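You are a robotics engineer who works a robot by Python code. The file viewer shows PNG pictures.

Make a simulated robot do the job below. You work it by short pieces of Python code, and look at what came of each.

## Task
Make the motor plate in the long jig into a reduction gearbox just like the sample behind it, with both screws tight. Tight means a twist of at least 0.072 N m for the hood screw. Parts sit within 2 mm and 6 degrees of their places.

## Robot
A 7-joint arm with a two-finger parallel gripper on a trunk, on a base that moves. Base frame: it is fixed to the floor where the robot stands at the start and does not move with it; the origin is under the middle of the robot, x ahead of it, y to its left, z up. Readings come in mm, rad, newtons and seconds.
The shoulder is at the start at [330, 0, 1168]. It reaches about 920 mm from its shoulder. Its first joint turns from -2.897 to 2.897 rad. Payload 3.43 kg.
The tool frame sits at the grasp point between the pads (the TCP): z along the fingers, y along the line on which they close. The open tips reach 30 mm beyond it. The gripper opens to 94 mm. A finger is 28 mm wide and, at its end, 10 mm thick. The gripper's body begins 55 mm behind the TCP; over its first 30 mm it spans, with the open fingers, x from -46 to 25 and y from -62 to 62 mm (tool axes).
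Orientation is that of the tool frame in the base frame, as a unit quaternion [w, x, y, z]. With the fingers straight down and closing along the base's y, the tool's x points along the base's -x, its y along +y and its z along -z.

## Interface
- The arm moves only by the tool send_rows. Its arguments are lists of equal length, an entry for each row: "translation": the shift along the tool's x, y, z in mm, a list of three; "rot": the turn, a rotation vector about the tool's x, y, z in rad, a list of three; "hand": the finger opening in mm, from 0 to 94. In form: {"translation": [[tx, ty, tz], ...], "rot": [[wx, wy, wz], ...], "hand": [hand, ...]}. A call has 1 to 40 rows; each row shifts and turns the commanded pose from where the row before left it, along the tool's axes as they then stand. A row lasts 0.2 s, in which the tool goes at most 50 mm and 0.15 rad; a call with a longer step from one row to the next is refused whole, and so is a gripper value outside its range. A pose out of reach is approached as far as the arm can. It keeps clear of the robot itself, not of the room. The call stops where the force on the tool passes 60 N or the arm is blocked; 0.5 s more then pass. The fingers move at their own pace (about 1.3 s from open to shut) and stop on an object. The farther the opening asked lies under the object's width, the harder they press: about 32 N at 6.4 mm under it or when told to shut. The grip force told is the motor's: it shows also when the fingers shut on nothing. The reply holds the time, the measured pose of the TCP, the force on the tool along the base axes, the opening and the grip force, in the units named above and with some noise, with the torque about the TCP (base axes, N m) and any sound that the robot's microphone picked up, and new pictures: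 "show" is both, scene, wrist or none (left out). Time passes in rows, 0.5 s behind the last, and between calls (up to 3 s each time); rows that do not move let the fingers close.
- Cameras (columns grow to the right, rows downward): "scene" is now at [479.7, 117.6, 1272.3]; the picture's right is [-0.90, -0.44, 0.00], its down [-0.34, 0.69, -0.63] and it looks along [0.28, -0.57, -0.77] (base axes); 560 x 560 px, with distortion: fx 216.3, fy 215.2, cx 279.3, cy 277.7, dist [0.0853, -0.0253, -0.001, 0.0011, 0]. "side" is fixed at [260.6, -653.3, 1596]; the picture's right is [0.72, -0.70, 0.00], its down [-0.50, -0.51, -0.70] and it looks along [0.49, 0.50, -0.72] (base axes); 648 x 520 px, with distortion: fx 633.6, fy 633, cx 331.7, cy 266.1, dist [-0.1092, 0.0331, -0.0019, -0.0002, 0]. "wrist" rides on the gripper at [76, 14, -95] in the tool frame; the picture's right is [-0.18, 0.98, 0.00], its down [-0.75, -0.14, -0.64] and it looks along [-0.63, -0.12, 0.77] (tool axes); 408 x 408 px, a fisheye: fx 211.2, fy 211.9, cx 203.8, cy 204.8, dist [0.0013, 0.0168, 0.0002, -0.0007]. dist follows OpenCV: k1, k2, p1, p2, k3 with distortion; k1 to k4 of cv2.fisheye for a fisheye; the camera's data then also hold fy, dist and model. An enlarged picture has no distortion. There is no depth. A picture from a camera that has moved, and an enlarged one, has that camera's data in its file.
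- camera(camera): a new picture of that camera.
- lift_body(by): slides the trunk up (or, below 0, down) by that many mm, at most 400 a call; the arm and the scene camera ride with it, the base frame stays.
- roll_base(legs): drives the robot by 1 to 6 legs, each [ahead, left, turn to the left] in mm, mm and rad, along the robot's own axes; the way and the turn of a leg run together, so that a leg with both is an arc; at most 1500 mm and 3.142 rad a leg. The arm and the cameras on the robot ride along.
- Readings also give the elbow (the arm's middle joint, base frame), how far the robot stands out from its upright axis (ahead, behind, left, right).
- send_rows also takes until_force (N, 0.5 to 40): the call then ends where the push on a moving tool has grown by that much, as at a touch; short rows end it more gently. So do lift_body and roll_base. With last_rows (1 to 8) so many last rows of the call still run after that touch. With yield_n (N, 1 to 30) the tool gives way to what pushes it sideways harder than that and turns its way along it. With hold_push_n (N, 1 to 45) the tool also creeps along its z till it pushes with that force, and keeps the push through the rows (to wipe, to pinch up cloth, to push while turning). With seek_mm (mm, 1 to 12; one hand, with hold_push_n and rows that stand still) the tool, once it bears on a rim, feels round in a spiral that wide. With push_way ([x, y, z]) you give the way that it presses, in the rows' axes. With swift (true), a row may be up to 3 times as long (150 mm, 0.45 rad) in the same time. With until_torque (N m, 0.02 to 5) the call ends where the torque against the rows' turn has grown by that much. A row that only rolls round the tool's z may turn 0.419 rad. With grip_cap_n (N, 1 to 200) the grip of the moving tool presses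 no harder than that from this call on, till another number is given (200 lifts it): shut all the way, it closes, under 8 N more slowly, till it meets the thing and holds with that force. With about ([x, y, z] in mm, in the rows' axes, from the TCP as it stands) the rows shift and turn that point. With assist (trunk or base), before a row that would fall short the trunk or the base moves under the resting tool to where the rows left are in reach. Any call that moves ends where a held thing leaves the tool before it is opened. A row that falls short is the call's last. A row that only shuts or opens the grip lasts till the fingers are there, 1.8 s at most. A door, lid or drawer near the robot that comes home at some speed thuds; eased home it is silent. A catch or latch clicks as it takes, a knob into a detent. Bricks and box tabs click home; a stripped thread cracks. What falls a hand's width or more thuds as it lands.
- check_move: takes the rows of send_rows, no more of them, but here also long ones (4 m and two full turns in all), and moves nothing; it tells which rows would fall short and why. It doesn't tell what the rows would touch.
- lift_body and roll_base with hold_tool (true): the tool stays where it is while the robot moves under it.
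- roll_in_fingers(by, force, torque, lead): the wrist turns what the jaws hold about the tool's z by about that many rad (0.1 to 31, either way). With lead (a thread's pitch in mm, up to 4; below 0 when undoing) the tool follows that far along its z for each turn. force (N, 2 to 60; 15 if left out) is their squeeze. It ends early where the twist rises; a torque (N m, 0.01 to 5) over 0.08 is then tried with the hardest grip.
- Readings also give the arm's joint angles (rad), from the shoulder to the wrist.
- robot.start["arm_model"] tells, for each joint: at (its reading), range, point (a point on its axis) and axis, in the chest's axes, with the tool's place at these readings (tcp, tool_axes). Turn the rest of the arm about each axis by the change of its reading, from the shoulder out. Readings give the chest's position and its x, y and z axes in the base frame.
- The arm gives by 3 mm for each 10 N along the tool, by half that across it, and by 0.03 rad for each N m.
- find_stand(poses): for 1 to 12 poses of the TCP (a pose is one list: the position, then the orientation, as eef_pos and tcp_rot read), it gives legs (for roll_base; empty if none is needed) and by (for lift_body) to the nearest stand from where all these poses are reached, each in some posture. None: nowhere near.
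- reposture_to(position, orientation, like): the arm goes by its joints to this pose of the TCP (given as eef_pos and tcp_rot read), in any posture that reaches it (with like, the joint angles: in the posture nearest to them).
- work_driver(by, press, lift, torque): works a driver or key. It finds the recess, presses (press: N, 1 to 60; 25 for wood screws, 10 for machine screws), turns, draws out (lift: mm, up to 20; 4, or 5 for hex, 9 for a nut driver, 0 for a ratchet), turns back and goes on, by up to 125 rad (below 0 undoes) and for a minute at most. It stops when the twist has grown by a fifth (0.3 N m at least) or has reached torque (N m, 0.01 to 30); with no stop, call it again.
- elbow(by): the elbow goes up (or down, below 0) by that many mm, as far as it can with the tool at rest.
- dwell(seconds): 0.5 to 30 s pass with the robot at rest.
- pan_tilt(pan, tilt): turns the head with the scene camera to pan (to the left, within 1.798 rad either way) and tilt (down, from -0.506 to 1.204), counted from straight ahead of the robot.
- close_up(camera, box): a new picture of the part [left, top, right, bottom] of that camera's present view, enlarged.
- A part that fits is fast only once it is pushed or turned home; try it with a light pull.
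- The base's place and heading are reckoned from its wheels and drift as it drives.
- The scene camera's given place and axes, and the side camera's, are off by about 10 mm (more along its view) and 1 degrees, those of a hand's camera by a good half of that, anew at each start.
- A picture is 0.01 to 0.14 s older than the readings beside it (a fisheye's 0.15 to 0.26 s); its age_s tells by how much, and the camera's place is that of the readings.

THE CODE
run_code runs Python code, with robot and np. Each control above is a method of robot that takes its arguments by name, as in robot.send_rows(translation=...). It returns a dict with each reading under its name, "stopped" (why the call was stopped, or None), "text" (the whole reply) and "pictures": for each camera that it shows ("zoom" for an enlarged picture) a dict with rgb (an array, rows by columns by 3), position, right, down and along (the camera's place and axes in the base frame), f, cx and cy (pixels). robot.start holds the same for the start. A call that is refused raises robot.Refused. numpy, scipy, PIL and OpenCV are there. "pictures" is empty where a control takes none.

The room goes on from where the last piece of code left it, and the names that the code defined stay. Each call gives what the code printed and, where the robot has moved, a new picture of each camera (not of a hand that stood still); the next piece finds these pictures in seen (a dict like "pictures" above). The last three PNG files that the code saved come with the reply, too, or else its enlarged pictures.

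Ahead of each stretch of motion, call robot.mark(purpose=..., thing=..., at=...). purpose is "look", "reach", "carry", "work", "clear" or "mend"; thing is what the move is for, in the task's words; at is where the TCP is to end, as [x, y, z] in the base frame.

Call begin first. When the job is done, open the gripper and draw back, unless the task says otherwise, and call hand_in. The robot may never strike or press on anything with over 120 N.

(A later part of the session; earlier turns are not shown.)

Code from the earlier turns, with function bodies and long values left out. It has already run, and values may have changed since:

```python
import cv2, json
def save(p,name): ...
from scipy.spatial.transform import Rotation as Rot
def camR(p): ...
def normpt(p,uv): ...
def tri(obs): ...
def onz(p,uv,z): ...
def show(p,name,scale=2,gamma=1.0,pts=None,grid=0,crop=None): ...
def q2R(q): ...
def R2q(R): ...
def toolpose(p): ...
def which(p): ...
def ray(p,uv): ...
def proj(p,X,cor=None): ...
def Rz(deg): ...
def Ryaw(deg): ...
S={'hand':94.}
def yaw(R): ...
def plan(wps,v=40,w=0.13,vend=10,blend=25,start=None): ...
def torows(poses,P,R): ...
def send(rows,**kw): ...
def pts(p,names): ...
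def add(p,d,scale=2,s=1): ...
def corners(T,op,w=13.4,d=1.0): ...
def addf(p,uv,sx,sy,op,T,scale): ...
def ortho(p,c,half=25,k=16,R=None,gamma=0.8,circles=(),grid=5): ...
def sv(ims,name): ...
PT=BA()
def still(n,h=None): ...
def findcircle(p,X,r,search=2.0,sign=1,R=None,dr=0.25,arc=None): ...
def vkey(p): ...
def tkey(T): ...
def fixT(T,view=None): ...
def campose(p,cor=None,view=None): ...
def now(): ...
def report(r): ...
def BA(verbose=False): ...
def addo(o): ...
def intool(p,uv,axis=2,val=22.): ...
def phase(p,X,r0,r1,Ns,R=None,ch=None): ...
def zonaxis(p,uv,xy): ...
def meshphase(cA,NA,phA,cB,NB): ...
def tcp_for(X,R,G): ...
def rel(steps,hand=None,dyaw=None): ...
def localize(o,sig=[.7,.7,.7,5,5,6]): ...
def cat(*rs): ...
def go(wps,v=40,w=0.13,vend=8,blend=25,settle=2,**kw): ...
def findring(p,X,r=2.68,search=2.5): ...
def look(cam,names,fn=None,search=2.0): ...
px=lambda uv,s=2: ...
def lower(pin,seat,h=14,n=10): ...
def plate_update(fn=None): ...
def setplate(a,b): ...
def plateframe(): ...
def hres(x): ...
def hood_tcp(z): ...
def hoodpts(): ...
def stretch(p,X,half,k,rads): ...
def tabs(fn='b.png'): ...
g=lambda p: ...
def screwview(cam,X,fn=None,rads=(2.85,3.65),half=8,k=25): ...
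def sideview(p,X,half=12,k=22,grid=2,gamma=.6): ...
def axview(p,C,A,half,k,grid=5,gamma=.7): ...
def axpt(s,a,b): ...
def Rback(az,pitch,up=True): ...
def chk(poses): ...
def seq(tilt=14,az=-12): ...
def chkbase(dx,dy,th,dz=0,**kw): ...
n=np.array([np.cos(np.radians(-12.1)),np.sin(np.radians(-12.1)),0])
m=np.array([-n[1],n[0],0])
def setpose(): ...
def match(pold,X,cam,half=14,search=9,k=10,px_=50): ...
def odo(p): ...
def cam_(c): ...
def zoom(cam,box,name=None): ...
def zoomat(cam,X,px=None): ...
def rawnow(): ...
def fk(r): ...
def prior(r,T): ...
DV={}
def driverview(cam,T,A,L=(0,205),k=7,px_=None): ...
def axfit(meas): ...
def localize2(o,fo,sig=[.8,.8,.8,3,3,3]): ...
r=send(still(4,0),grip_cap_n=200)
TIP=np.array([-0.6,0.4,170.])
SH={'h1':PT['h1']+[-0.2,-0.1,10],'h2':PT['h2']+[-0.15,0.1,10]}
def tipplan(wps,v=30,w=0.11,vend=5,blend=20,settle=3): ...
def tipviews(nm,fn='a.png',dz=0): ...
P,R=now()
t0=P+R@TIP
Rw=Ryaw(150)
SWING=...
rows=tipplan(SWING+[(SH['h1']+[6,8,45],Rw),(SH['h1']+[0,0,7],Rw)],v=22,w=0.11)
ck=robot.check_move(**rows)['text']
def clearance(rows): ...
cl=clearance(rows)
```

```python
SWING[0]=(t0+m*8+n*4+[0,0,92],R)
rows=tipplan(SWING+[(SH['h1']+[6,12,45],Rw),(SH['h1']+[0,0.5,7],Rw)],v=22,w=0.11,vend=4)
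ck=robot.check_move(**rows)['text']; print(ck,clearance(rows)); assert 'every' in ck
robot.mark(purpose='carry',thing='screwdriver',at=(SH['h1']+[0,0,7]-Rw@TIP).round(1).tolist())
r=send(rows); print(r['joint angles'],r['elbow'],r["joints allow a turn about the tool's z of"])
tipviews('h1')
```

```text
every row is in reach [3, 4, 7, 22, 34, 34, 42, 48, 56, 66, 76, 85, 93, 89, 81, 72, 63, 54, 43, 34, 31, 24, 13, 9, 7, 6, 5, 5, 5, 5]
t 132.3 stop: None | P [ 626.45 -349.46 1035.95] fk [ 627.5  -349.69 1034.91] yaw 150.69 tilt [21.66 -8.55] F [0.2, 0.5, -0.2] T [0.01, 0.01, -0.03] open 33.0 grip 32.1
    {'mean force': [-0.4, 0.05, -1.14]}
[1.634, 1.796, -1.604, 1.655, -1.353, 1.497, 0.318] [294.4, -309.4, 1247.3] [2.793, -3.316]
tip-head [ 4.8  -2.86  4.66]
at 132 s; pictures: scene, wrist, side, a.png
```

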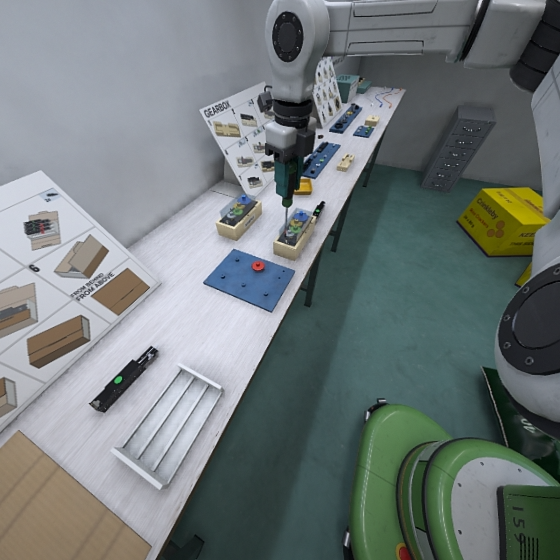

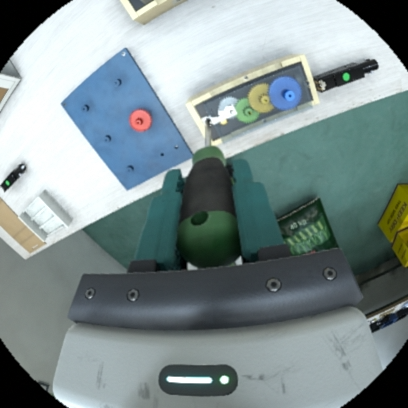

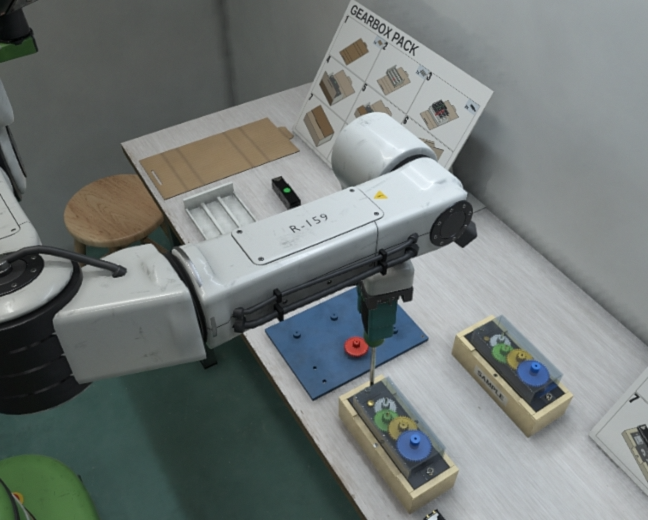

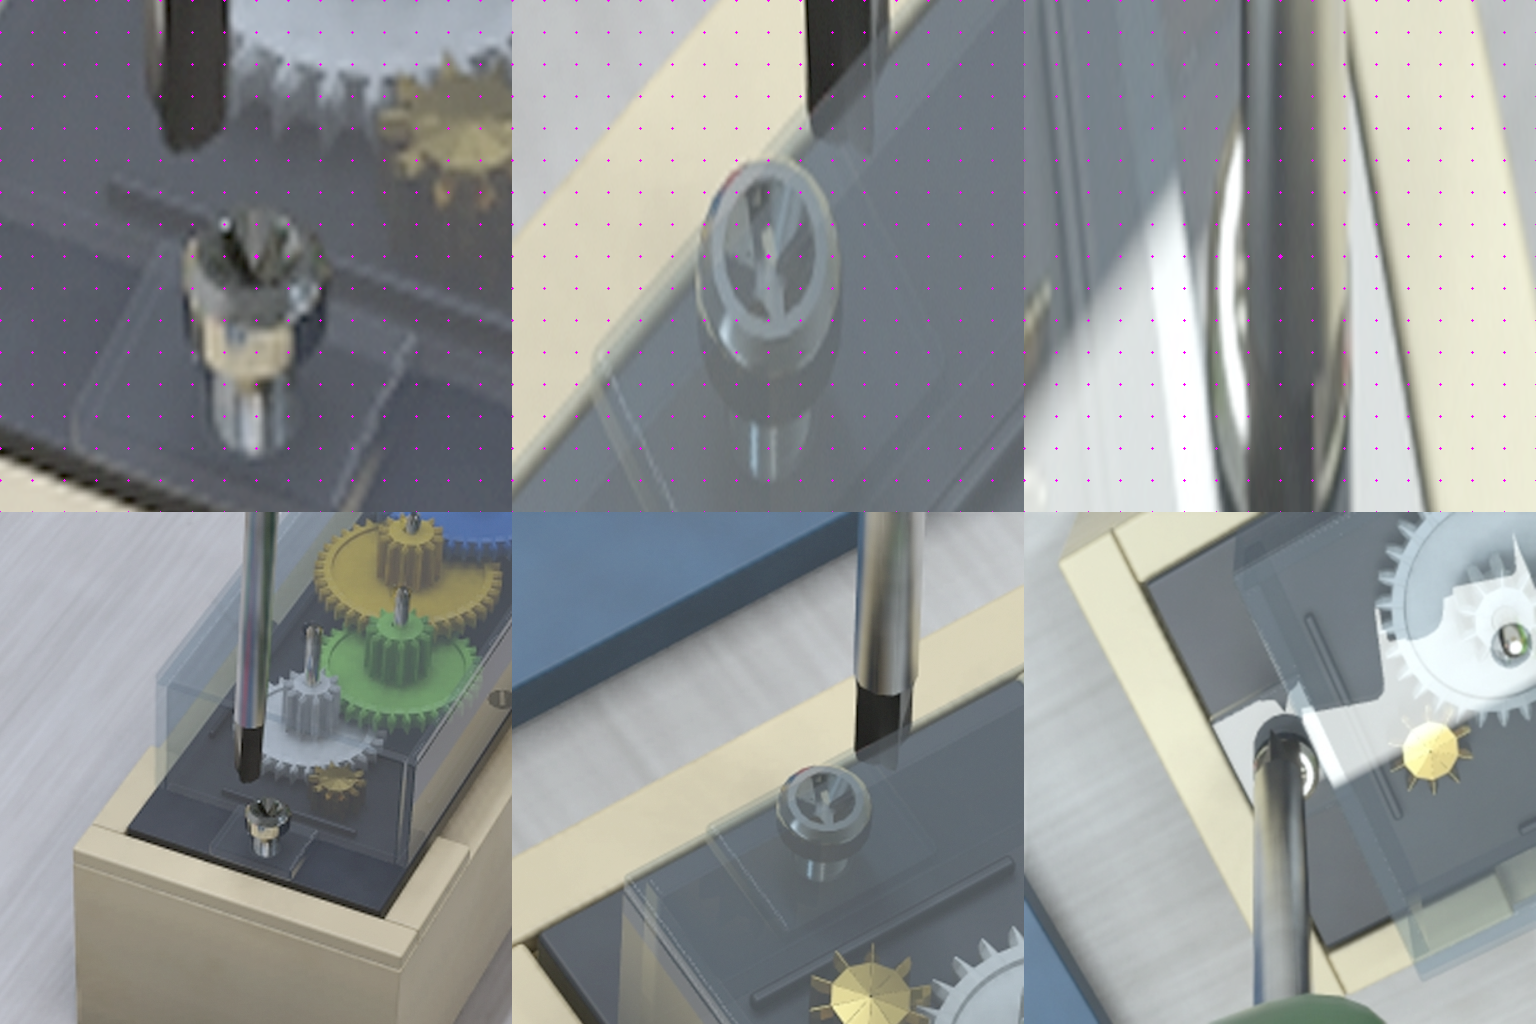

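```python
def lateral(a,b):
    M=np.array([DV['scene'][2][:2,0],DV['side'][2][:2,0]]); return np.linalg.solve(M,[a,b])
d=lateral(-4.4,4.7); print(d)
P,R=now(); tip=P+R@TIP
tgt=np.r_[tip[:2]-d,SH['h1'][2]+5]
robot.mark(purpose='reach',thing='second hood screw',at=(SH['h1']+[0,0,5]-Rw@TIP).round(1).tolist())
r=send(tipplan([(tgt,Ryaw(150))],v=2.5,w=0.02,vend=2))
tipviews('h1')
```

```text
[ 4.87 -2.04]
t 133.6 stop: None | P [ 625.93 -348.58 1035.83] fk [ 627.   -348.17 1035.31] yaw 149.64 tilt [ 0.04 10.16] F [-0.8, -0.5, -1.1] T [-0.03, 0.02, -0.03] open 33.0 grip 32.1
    {'mean force': [0.24, 0.09, -0.78]}
tip-head [0.6  1.22 4.52]
at 134 s; pictures: scene, wrist, side, a.png
```

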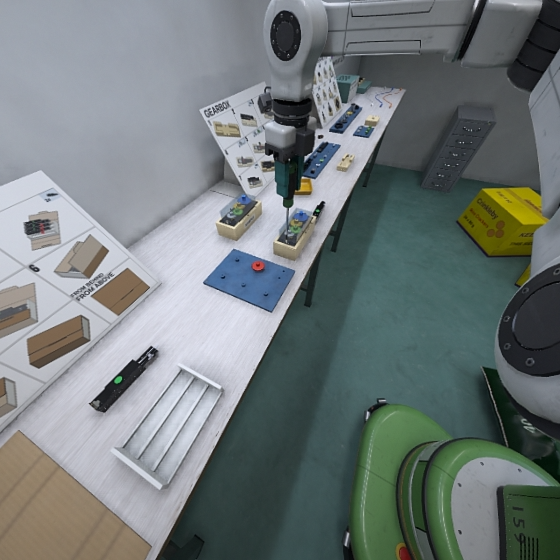

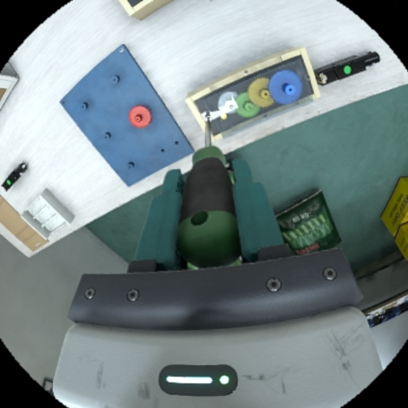

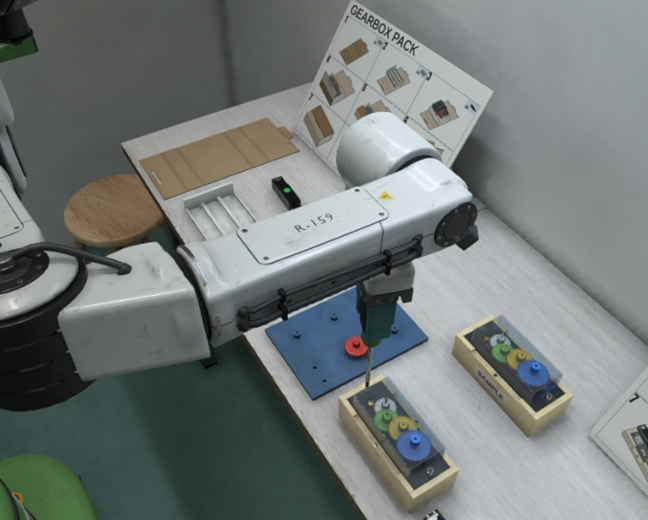

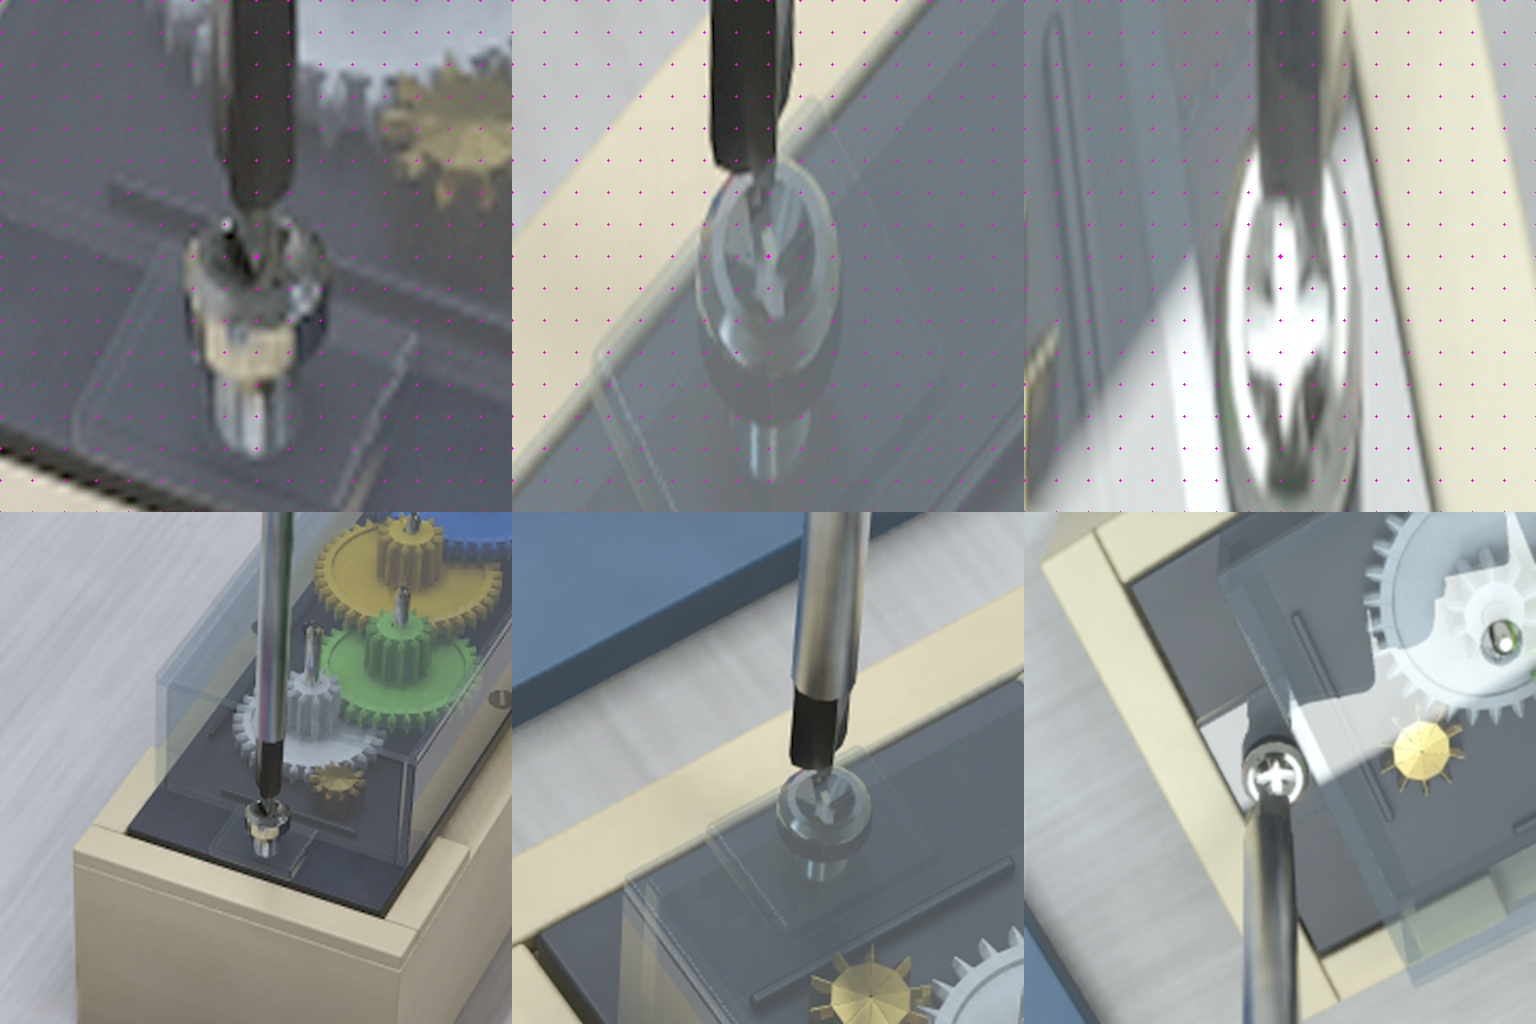

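```python
P,R=now(); Z0=fk(S['r'])[0][2]
robot.mark(purpose='work',thing='second hood screw',at=(SH['h1']-[0,0,5.5]-R@TIP).round(1).tolist())
r=report(robot.work_driver(by=40,press=10,lift=4,torque=0.11)); print(r['text'])
tipviews('h1')
```

```text
t 187.7 stop: None | P [ 622.85 -350.21 1033.07] fk [ 624.36 -349.7  1032.87] yaw 37.23 tilt [3.64 8.07] F [0.5, -0.1, -0.8] T [0.0, 0.03, 0.02] open 33.0 grip 32.1
    {'turned': 14.626}
time: 187.7
eef_pos: [623.7, -344.2, 1031.9]
tcp_rot: [0.003, -0.322, 0.947, 0.003]
wrist_force: [0.5, -0.1, -0.8]
ft_torque: [0.0, 0.03, 0.02]
opening: 33.0
finger_force: 32.1
joint angles: [1.623, 1.929, -1.756, 1.653, -1.213, 1.367, 2.243]
elbow: [301.3, -296.0, 1288.6]
trunk travel left (down, up): [-362.0, 248.0]
robot x, y, heading: [33.3, 120.4, -0.203]
stands out: [728.0, 450.0, 329.0, 456.0]
chest position: [355.0, 51.4, 1167.0]
chest axes: [[0.9794, -0.2021, -0.0001], [0.2021, 0.9794, 0.0001], [0.0001, -0.0001, 1.0]]
head pan, tilt: [-1.117, 0.883]
turned: 14.626
tip-head [-0.91 -0.05  1.77]
at 188 s; pictures: scene, wrist, side, a.png
```

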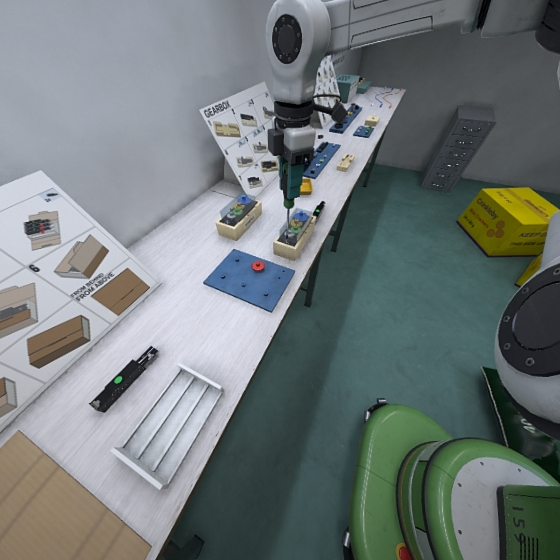

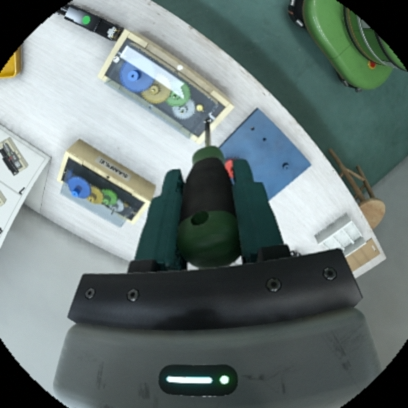

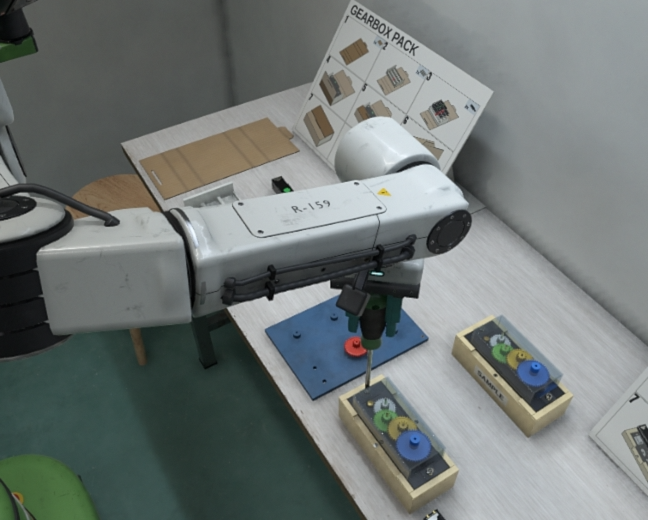

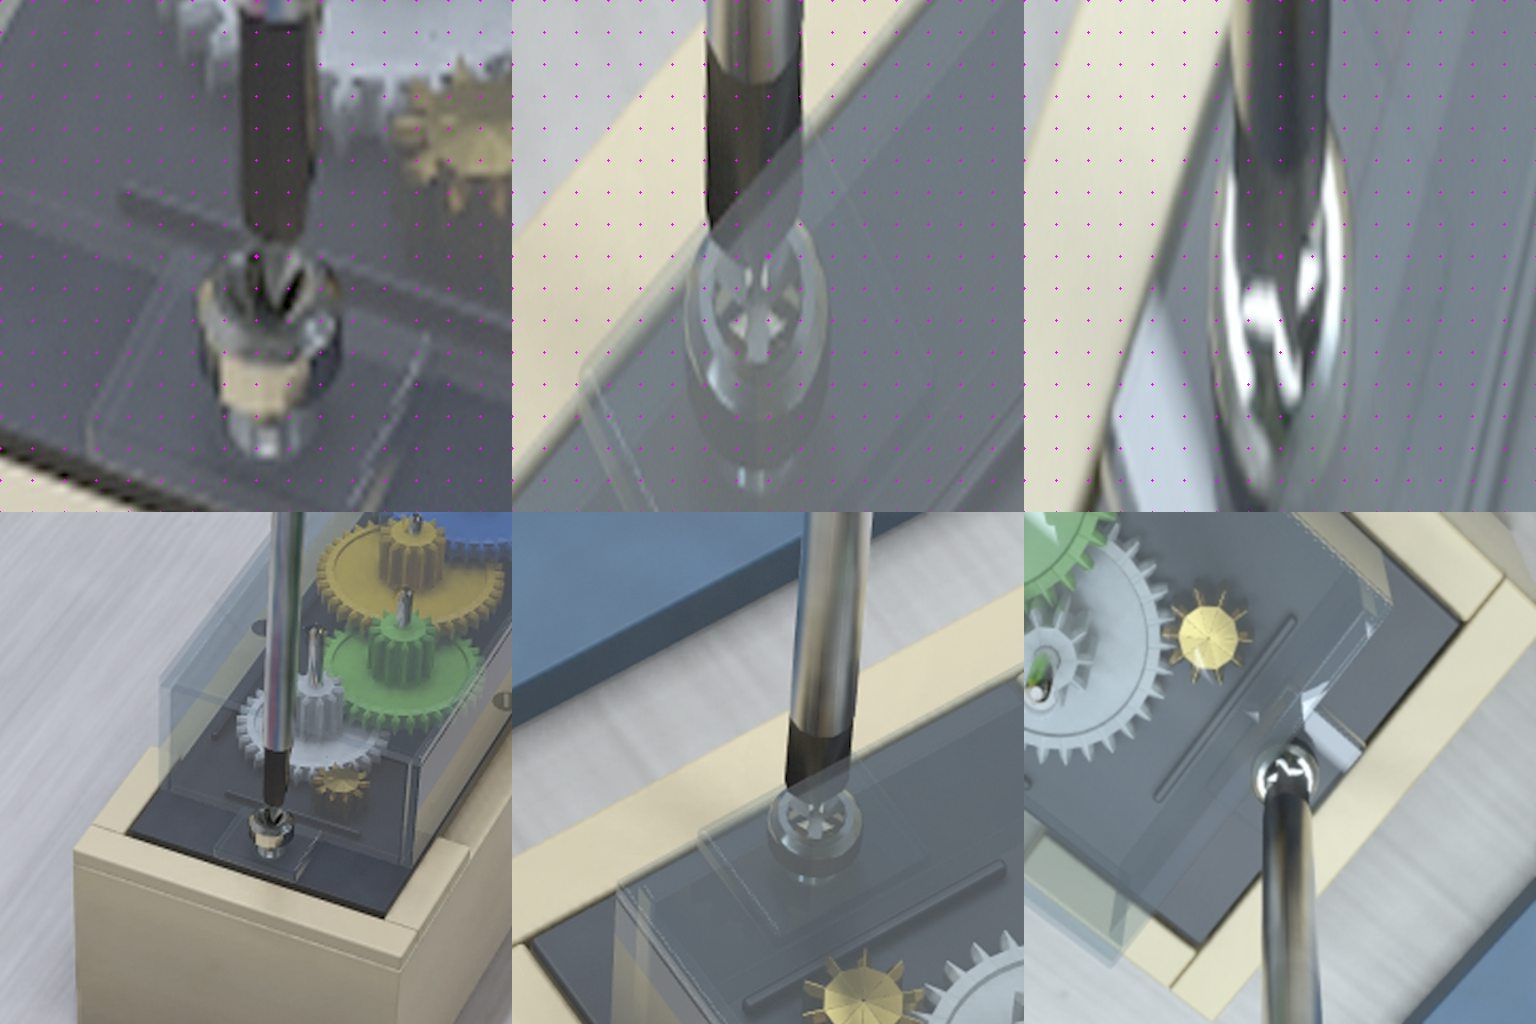

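```python
r=report(robot.work_driver(by=30,press=10,lift=4,torque=0.11)); print(r['text'])
tipviews('h1',dz=-3)
```

```text
t 224.3 stop: the twist has grown | P [ 625.29 -349.25 1025.03] fk [ 626.28 -348.87 1024.39] yaw 125.14 tilt [-3.18  2.58] F [-1.0, 0.0, -0.8] T [-0.02, 0.0, 0.04] open 33.0 grip 31.8
    {'turned': 11.257}
time: 224.3
eef_pos: [627.7, -343.9, 1024.2]
tcp_rot: [-0.001, 0.889, -0.458, -0.002]
wrist_force: [-1.0, 0.0, -0.8]
ft_torque: [-0.02, 0.0, 0.04]
opening: 33.0
finger_force: 31.8
joint angles: [1.62, 1.827, -1.669, 1.648, -1.318, 1.461, 0.75]
elbow: [299.5, -309.4, 1256.2]
trunk travel left (down, up): [-362.0, 248.0]
robot x, y, heading: [33.3, 120.4, -0.203]
stands out: [747.0, 450.0, 329.0, 459.0]
chest position: [355.0, 51.4, 1166.9]
chest axes: [[0.9794, -0.202, -0.0001], [0.202, 0.9794, 0.0001], [0.0001, -0.0001, 1.0]]
head pan, tilt: [-1.117, 0.883]
turned: 11.257
stopped: the twist has grown
tip-head [-0.53 -0.45 -6.28]
at 224 s; pictures: scene, wrist, side, a.png
```

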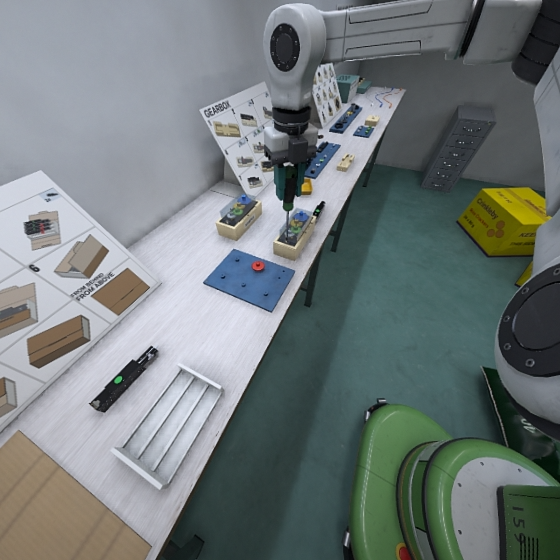

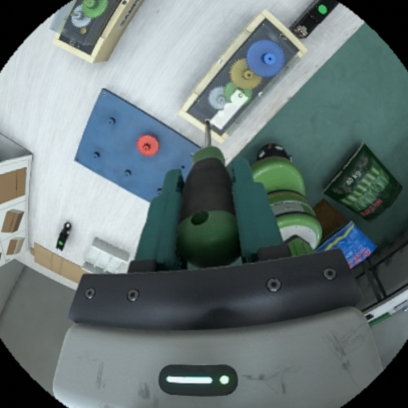

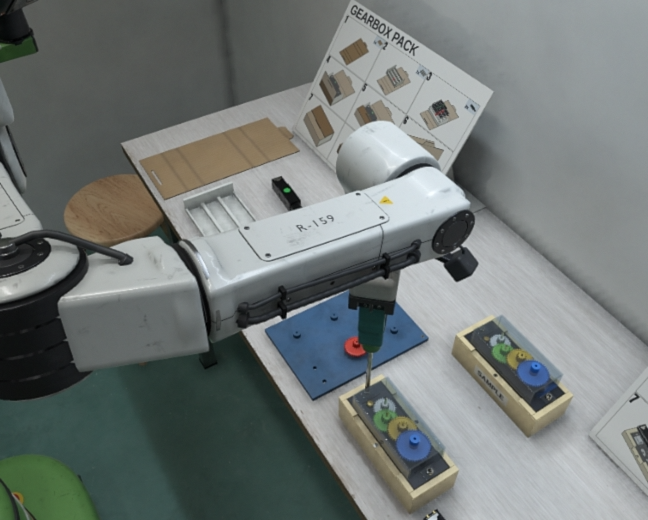

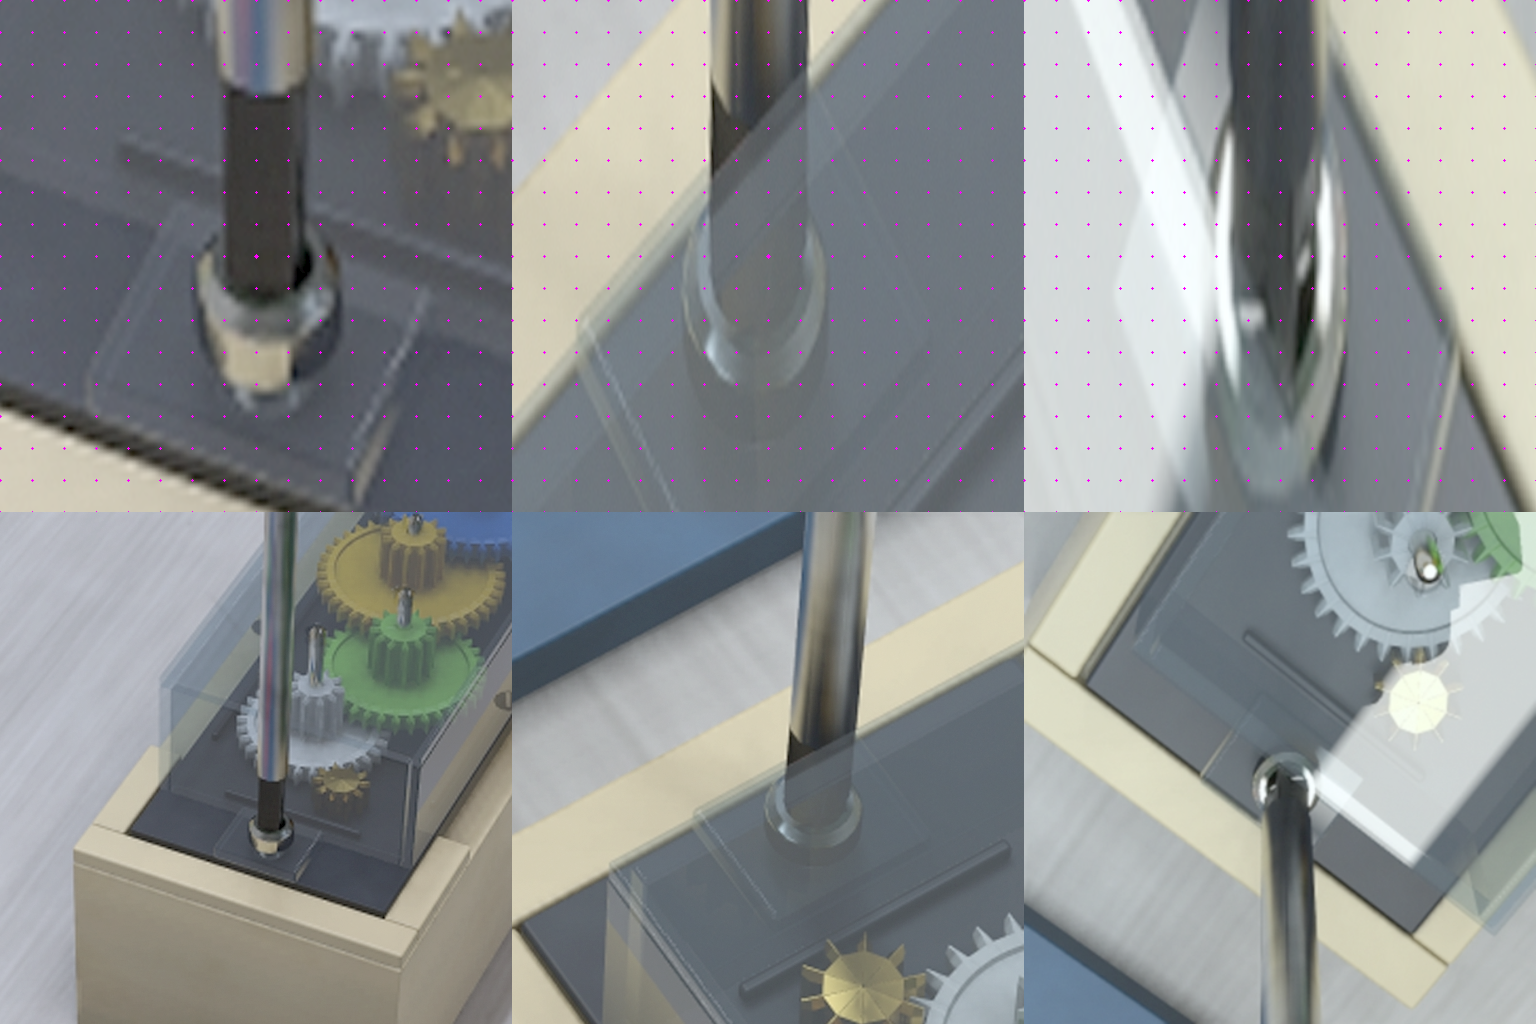

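```python
def readT(n=4):
    T=[];F=[]
    for i in range(n):
        r=robot.dwell(seconds=0.5); T.append(r['ft_torque']); F.append(r.get('mean force',r['wrist_force']))
    report(r); z=q2R(r['tcp_rot'])[:,2]; T=np.array(T); print('twist',-(T@z),'mean %.3f'%(-(T@z).mean()),'F',np.mean(F,0)); return -(T@z).mean()
def twist(step,n,limit,push=10,lead=3):
    rows=dict(translation=[[0,0,0]]*(n+lead),rot=[[0,0,0]]*lead+[[0,0,step]]*n,hand=[0]*(n+lead))
    return send(rows,hold_push_n=push,until_torque=limit)
r=twist(0.02,15,0.10)
tw=readT()
```

```text
t 226.8 stop: stopped in row 10: the torque grew by the amount asked; the commanded pose is now the measured one | P [ 625.71 -349.91 1025.03] fk [ 626.69 -349.96 1024.79] yaw 118.47 tilt [-7.77  6.86] F [0.2, 0.4, 0.3] T [0.02, -0.01, 0.03] open 33.0 grip 32.4
    {'stopped in row 10': 'the torque grew by the amount asked; the commanded pose is now the measured one'}
t 228.9 stop: None | P [ 625.75 -349.96 1025.05] fk [ 626.69 -349.96 1024.89] yaw 118.45 tilt [-7.94  6.7 ] F [-1.2, 0.1, 1.2] T [-0.01, -0.02, 0.01] open 33.0 grip 31.8
    {'mean force': [-0.23, -0.22, 1.01]}
twist [0.02 0.04 0.06 0.01] mean 0.032 F [-0.11  0.    0.95]
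at 229 s; pictures: scene, wrist, side
```

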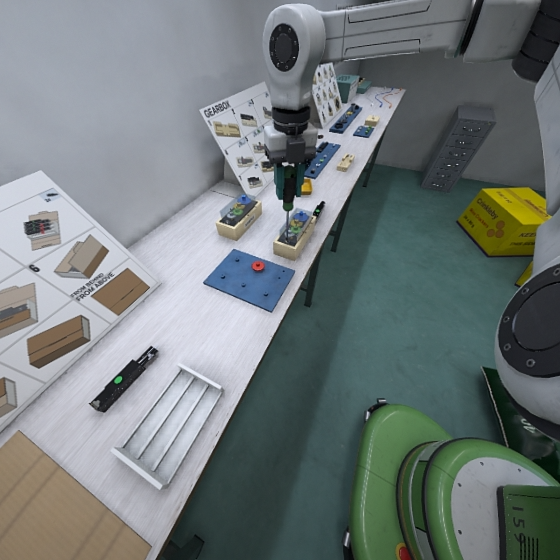

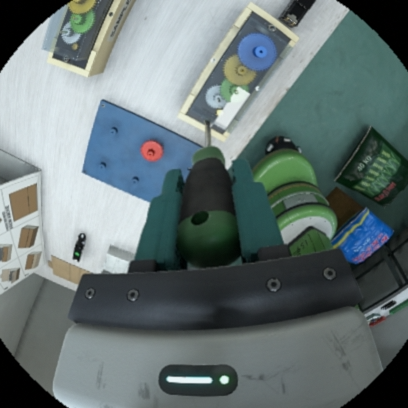

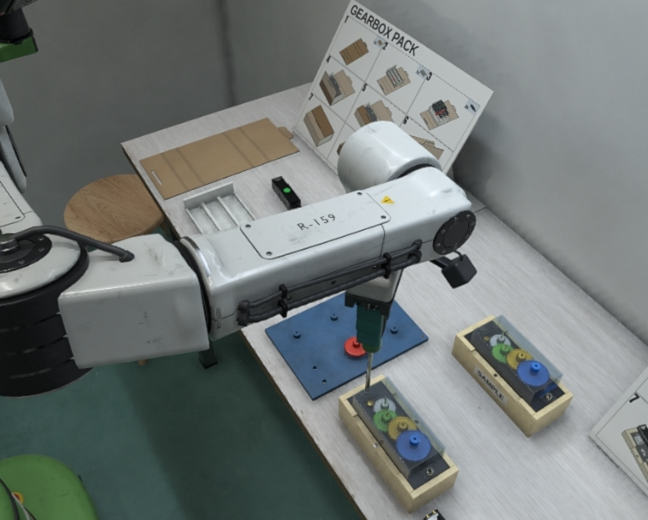

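```python
r=send(dict(translation=[[0,0,1.5],[0,0,1.5],[0,0,0],[0,0,0]],rot=[[0,0,0],[0,0,0],[0,0,0.006],[0,0,0.006]],hand=[0]*4))
tw=readT(3)
```

```text
t 229.7 stop: None | P [ 625.61 -349.71 1025.37] fk [ 627.34 -349.39 1024.54] yaw 118.26 tilt [-7.05  5.1 ] F [-0.6, -0.1, 8.0] T [0.03, 0.08, 0.1] open 33.0 grip 31.8
t 231.2 stop: None | P [ 625.65 -349.79 1025.35] fk [ 627.34 -349.49 1024.44] yaw 118.19 tilt [-6.93  5.4 ] F [0.1, -0.3, 8.4] T [0.03, 0.05, 0.1] open 33.0 grip 31.7
    {'mean force': [0.14, 0.21, 7.95]}
twist [0.11 0.06 0.1 ] mean 0.090 F [-0.27  0.11  8.08]
at 231 s; pictures: scene, wrist, side
```

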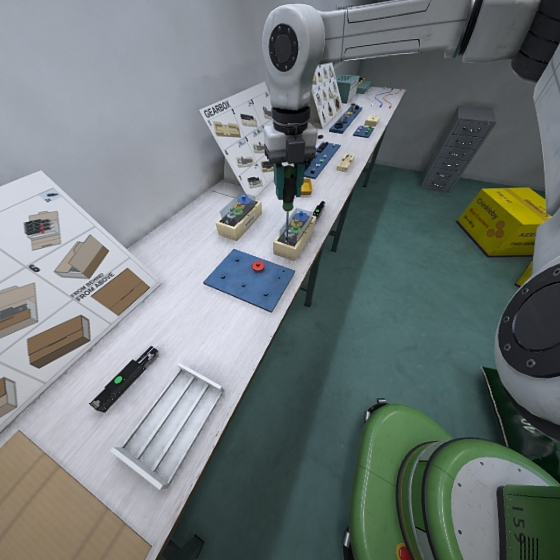

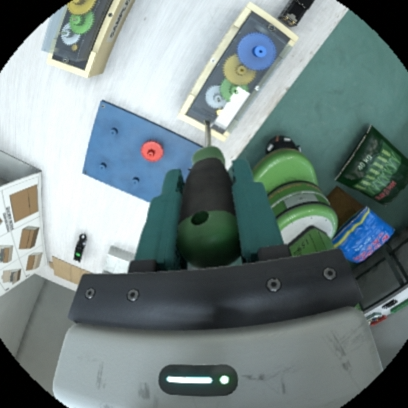

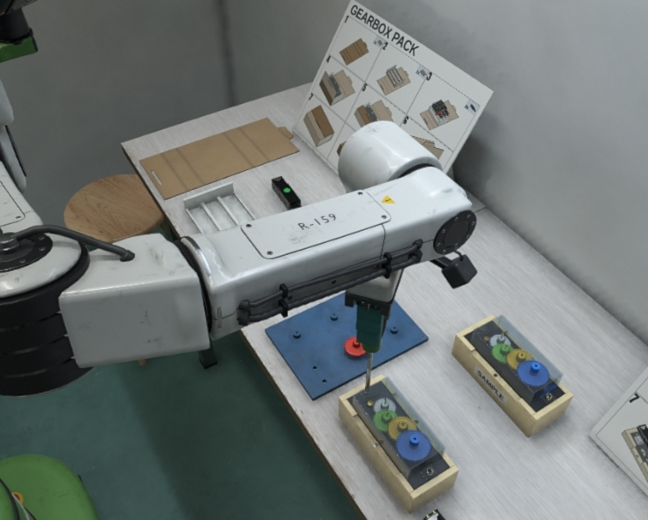

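```python
r=send(dict(translation=[[0,0,0.5],[0,0,0]],rot=[[0,0,0.004],[0,0,0.004]],hand=[0]*2))
tw=readT(3)
```

```text
t 231.8 stop: None | P [ 626.22 -349.91 1025.04] fk [ 627.28 -349.75 1024.76] yaw 117.81 tilt [-9.73  5.16] F [0.2, 0.2, 8.7] T [-0.03, 0.04, 0.17] open 33.0 grip 32.2
t 233.3 stop: None | P [ 626.32 -349.93 1025.58] fk [ 628.06 -349.21 1024.73] yaw 117.63 tilt [-10.23   6.17] F [-0.1, 0.2, 7.7] T [0.03, 0.08, 0.09] open 33.0 grip 31.8
    {'mean force': [-0.46, 0.24, 8.29]}
twist [0.1  0.08 0.09] mean 0.090 F [-0.43 -0.05  8.04]
at 233 s; pictures: scene, wrist, side
```

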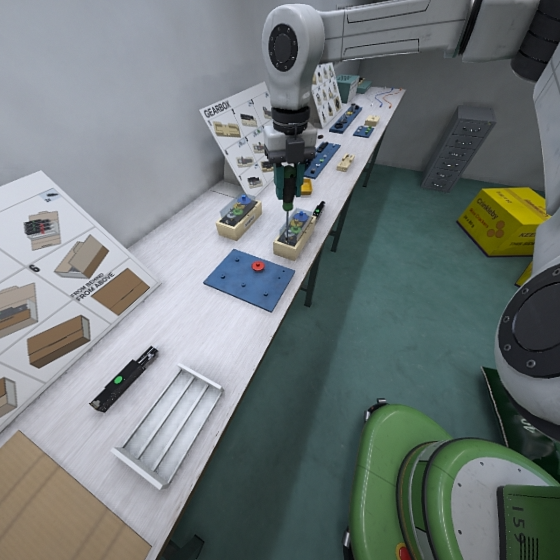

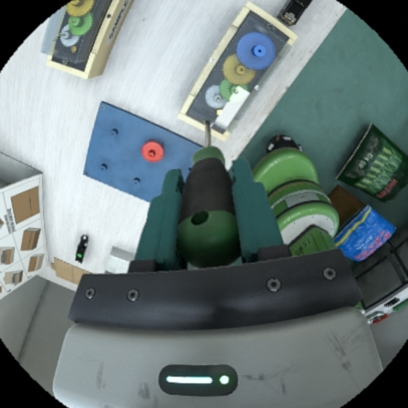

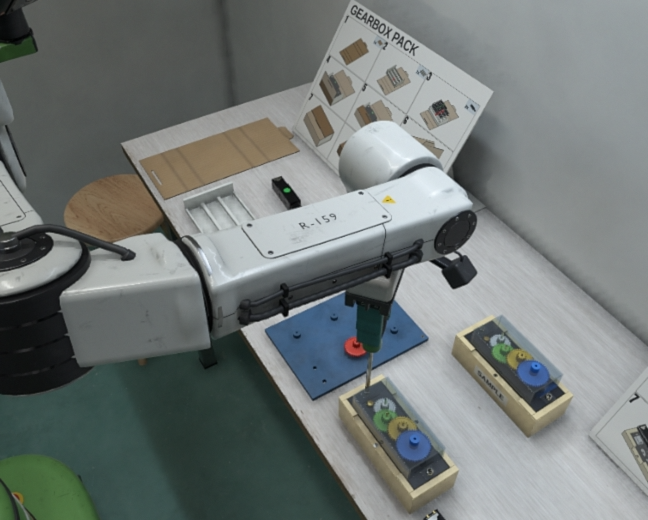

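```python
r=send(dict(translation=[[0,0,0]]*6,rot=[[0,0,0.005]]*6,hand=[0]*6))
tw=readT(3)
v=zoomat('wrist',now()[0],110); show(v,'a.png',1.5,0.7)
```

```text
t 234.8 stop: None | P [ 625.14 -350.67 1025.08] fk [ 627.14 -350.18 1024.92] yaw 116.04 tilt [-5.37  8.43] F [-0.1, -0.2, 9.6] T [0.0, 0.06, 0.1] open 33.0 grip 32.1
t 236.3 stop: None | P [ 625.29 -350.6  1024.97] fk [ 626.99 -350.24 1024.47] yaw 115.99 tilt [-6.68  7.33] F [-1.0, 0.1, 8.2] T [-0.03, 0.1, 0.1] open 33.0 grip 32.3
    {'mean force': [-0.47, -0.06, 9.03]}
twist [0.06 0.05 0.1 ] mean 0.069 F [-0.57 -0.29  9.18]
at 236 s; pictures: scene, wrist, side, a.png
```

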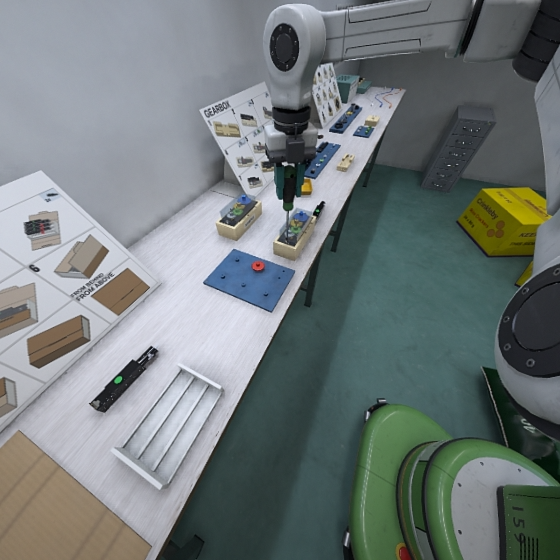

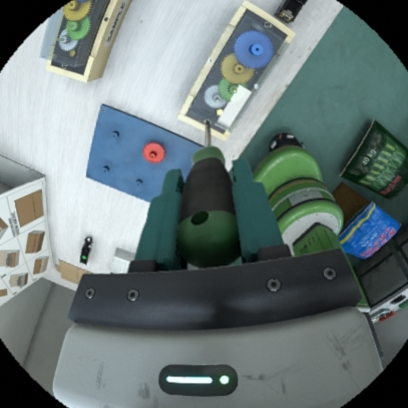

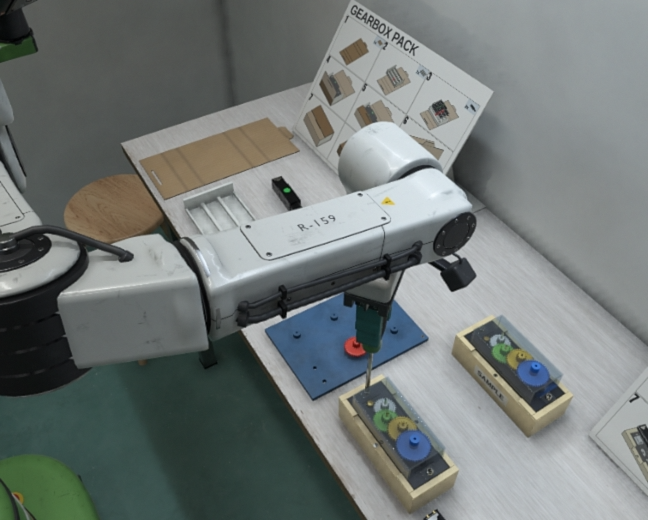

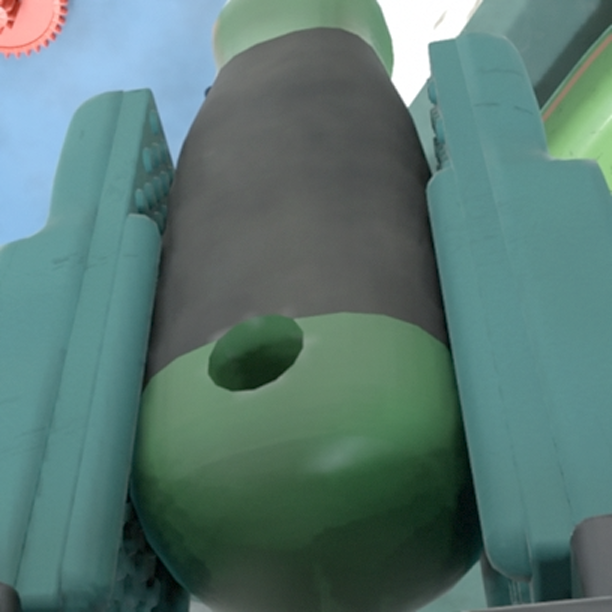

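```python
r=send(dict(translation=[[0,0,0.1]]*6,rot=[[0,0,0.2/6]]*6,hand=[0]*6))
tw=readT(5)
tipviews('h1',dz=-3)
```

```text
t 237.8 stop: None | P [ 626.92 -350.36 1025.59] fk [ 628.24 -349.53 1025.51] yaw 104.99 tilt [-10.2    5.79] F [0.1, -0.3, 9.5] T [0.09, 0.12, 0.22] open 33.0 grip 32.1
t 240.4 stop: None | P [ 626.9  -350.35 1025.43] fk [ 627.75 -349.62 1024.82] yaw 104.84 tilt [-10.31   5.27] F [0.1, -0.5, 9.1] T [0.07, 0.11, 0.22] open 33.0 grip 32.5
    {'mean force': [-0.83, 0.42, 9.78]}
twist [0.28 0.21 0.2  0.22 0.22] mean 0.226 F [-0.74  0.29  9.81]
tip-head [ 0.   -0.87 -5.86]
at 240 s; pictures: scene, wrist, side, a.png
```

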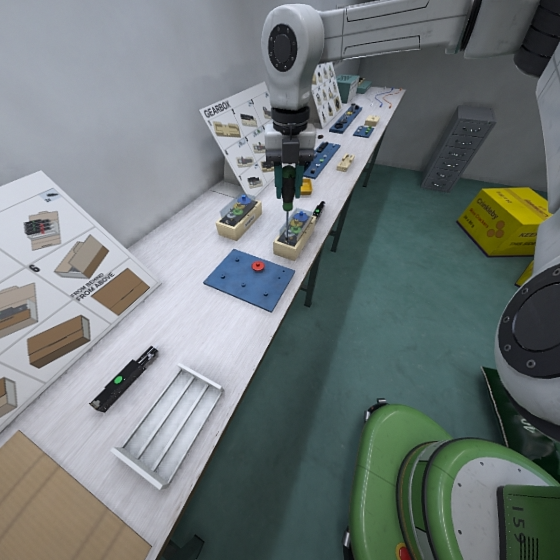

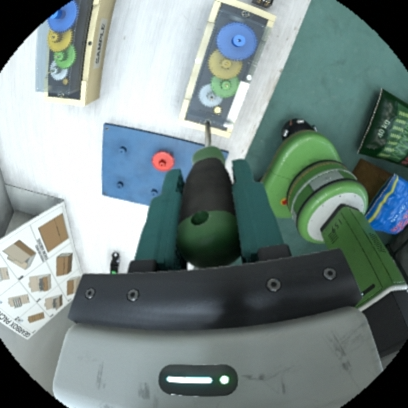

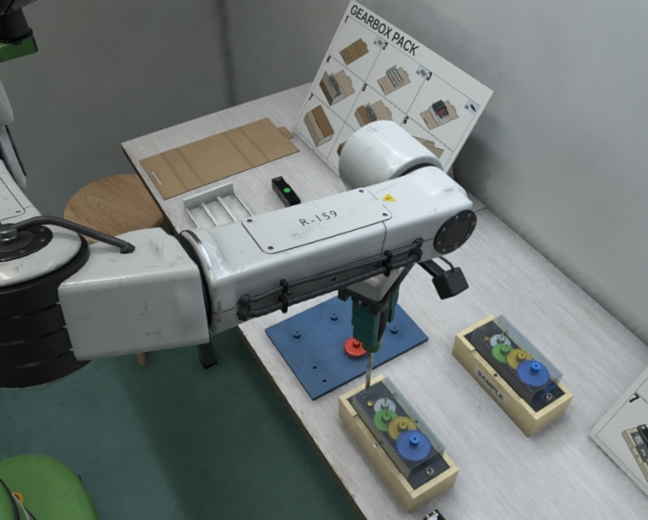

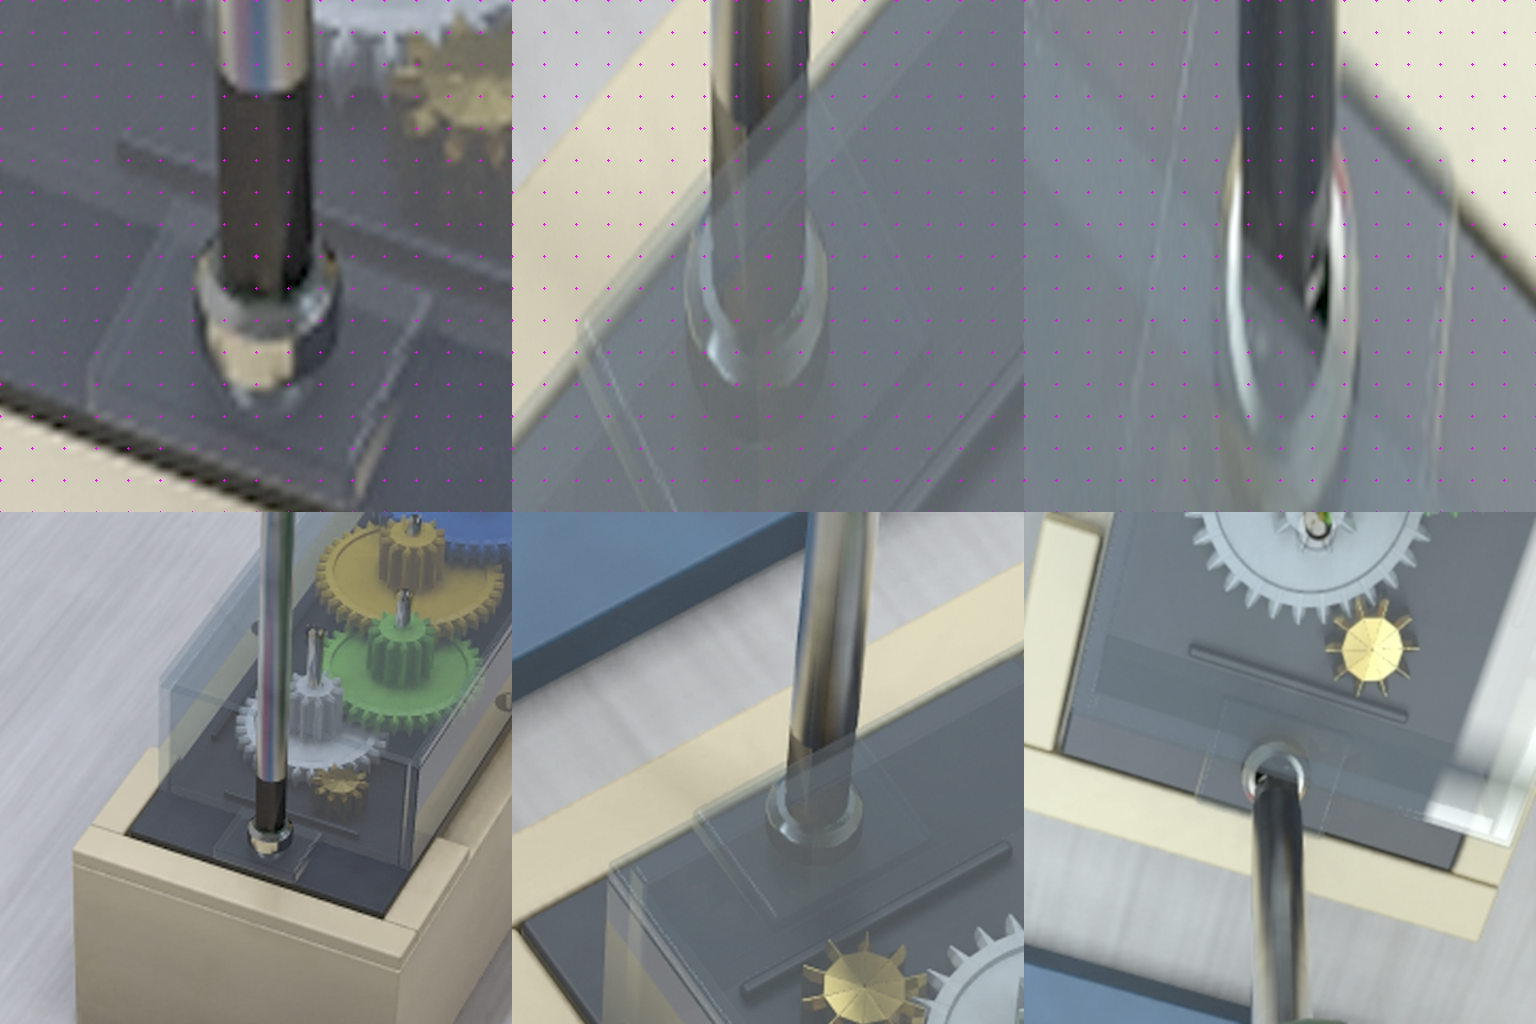

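```python
p=zoomat('side',SH['h2'],44); X,rr,sc_=findcircle(p,SH['h2'],2.85,2.0); print(X-SH['h2'],rr,sc_)
sv(ortho(p,X,8,30,circles=(2.85,3.65),grid=0),'b.png')
assert sc_>0.6
SH['h2']=X+[0.1,-0.15,0]
P,R=now(); t0=P+R@TIP; Rw=Ryaw(150); c,Rp=plateframe(); ax=Rp[:,0]
rows=tipplan([(t0-ax*2+[0,0,55],Rz(4)@R),(SH['h2']+ax*5+[0,0,50],Rw),(SH['h2']+ax*1.5+[0,0,11],Rw)],v=22,w=0.11,vend=4,blend=14)
ck=robot.check_move(**rows)['text']; print(ck,clearance(rows)); assert 'every' in ck
robot.mark(purpose='reach',thing='first hood screw',at=(SH['h2']+[0,0,5]-Rw@TIP).round(1).tolist())
pre=dict(translation=[[0,0,-1],[0,0,-1]],rot=[[0,0,-0.02],[0,0,-0.01]],hand=[0,0])
r=send(cat(pre,rows)); print(r['joint angles'],r['elbow'],r["joints allow a turn about the tool's z of"])
tipviews('h2')
```

```text
[-0.21  0.09  0.  ] 2.8265645935418284 0.9996265917373238
every row is in reach [4, 4, 19, 26, 26, 26, 26, 20, 23, 25, 14, 8, 7, 6, 6, 6, 6, 6]
t 244.4 stop: None | P [ 595.57 -486.03 1039.69] fk [ 597.27 -485.72 1039.44] yaw 151.03 tilt [ 4.19 -1.1 ] F [0.3, -0.1, -0.4] T [0.0, 0.02, 0.01] open 33.0 grip 32.4
    {'mean force': [0.01, -0.11, -1.18]}
[1.583, 1.77, -1.658, 1.178, -1.353, 1.562, -0.117] [312.5, -311.4, 1241.2] [3.142, -2.793]
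tip-head [ 1.03 -1.57  8.3 ]
at 244 s; pictures: scene, wrist, side, b.png, a.png
```

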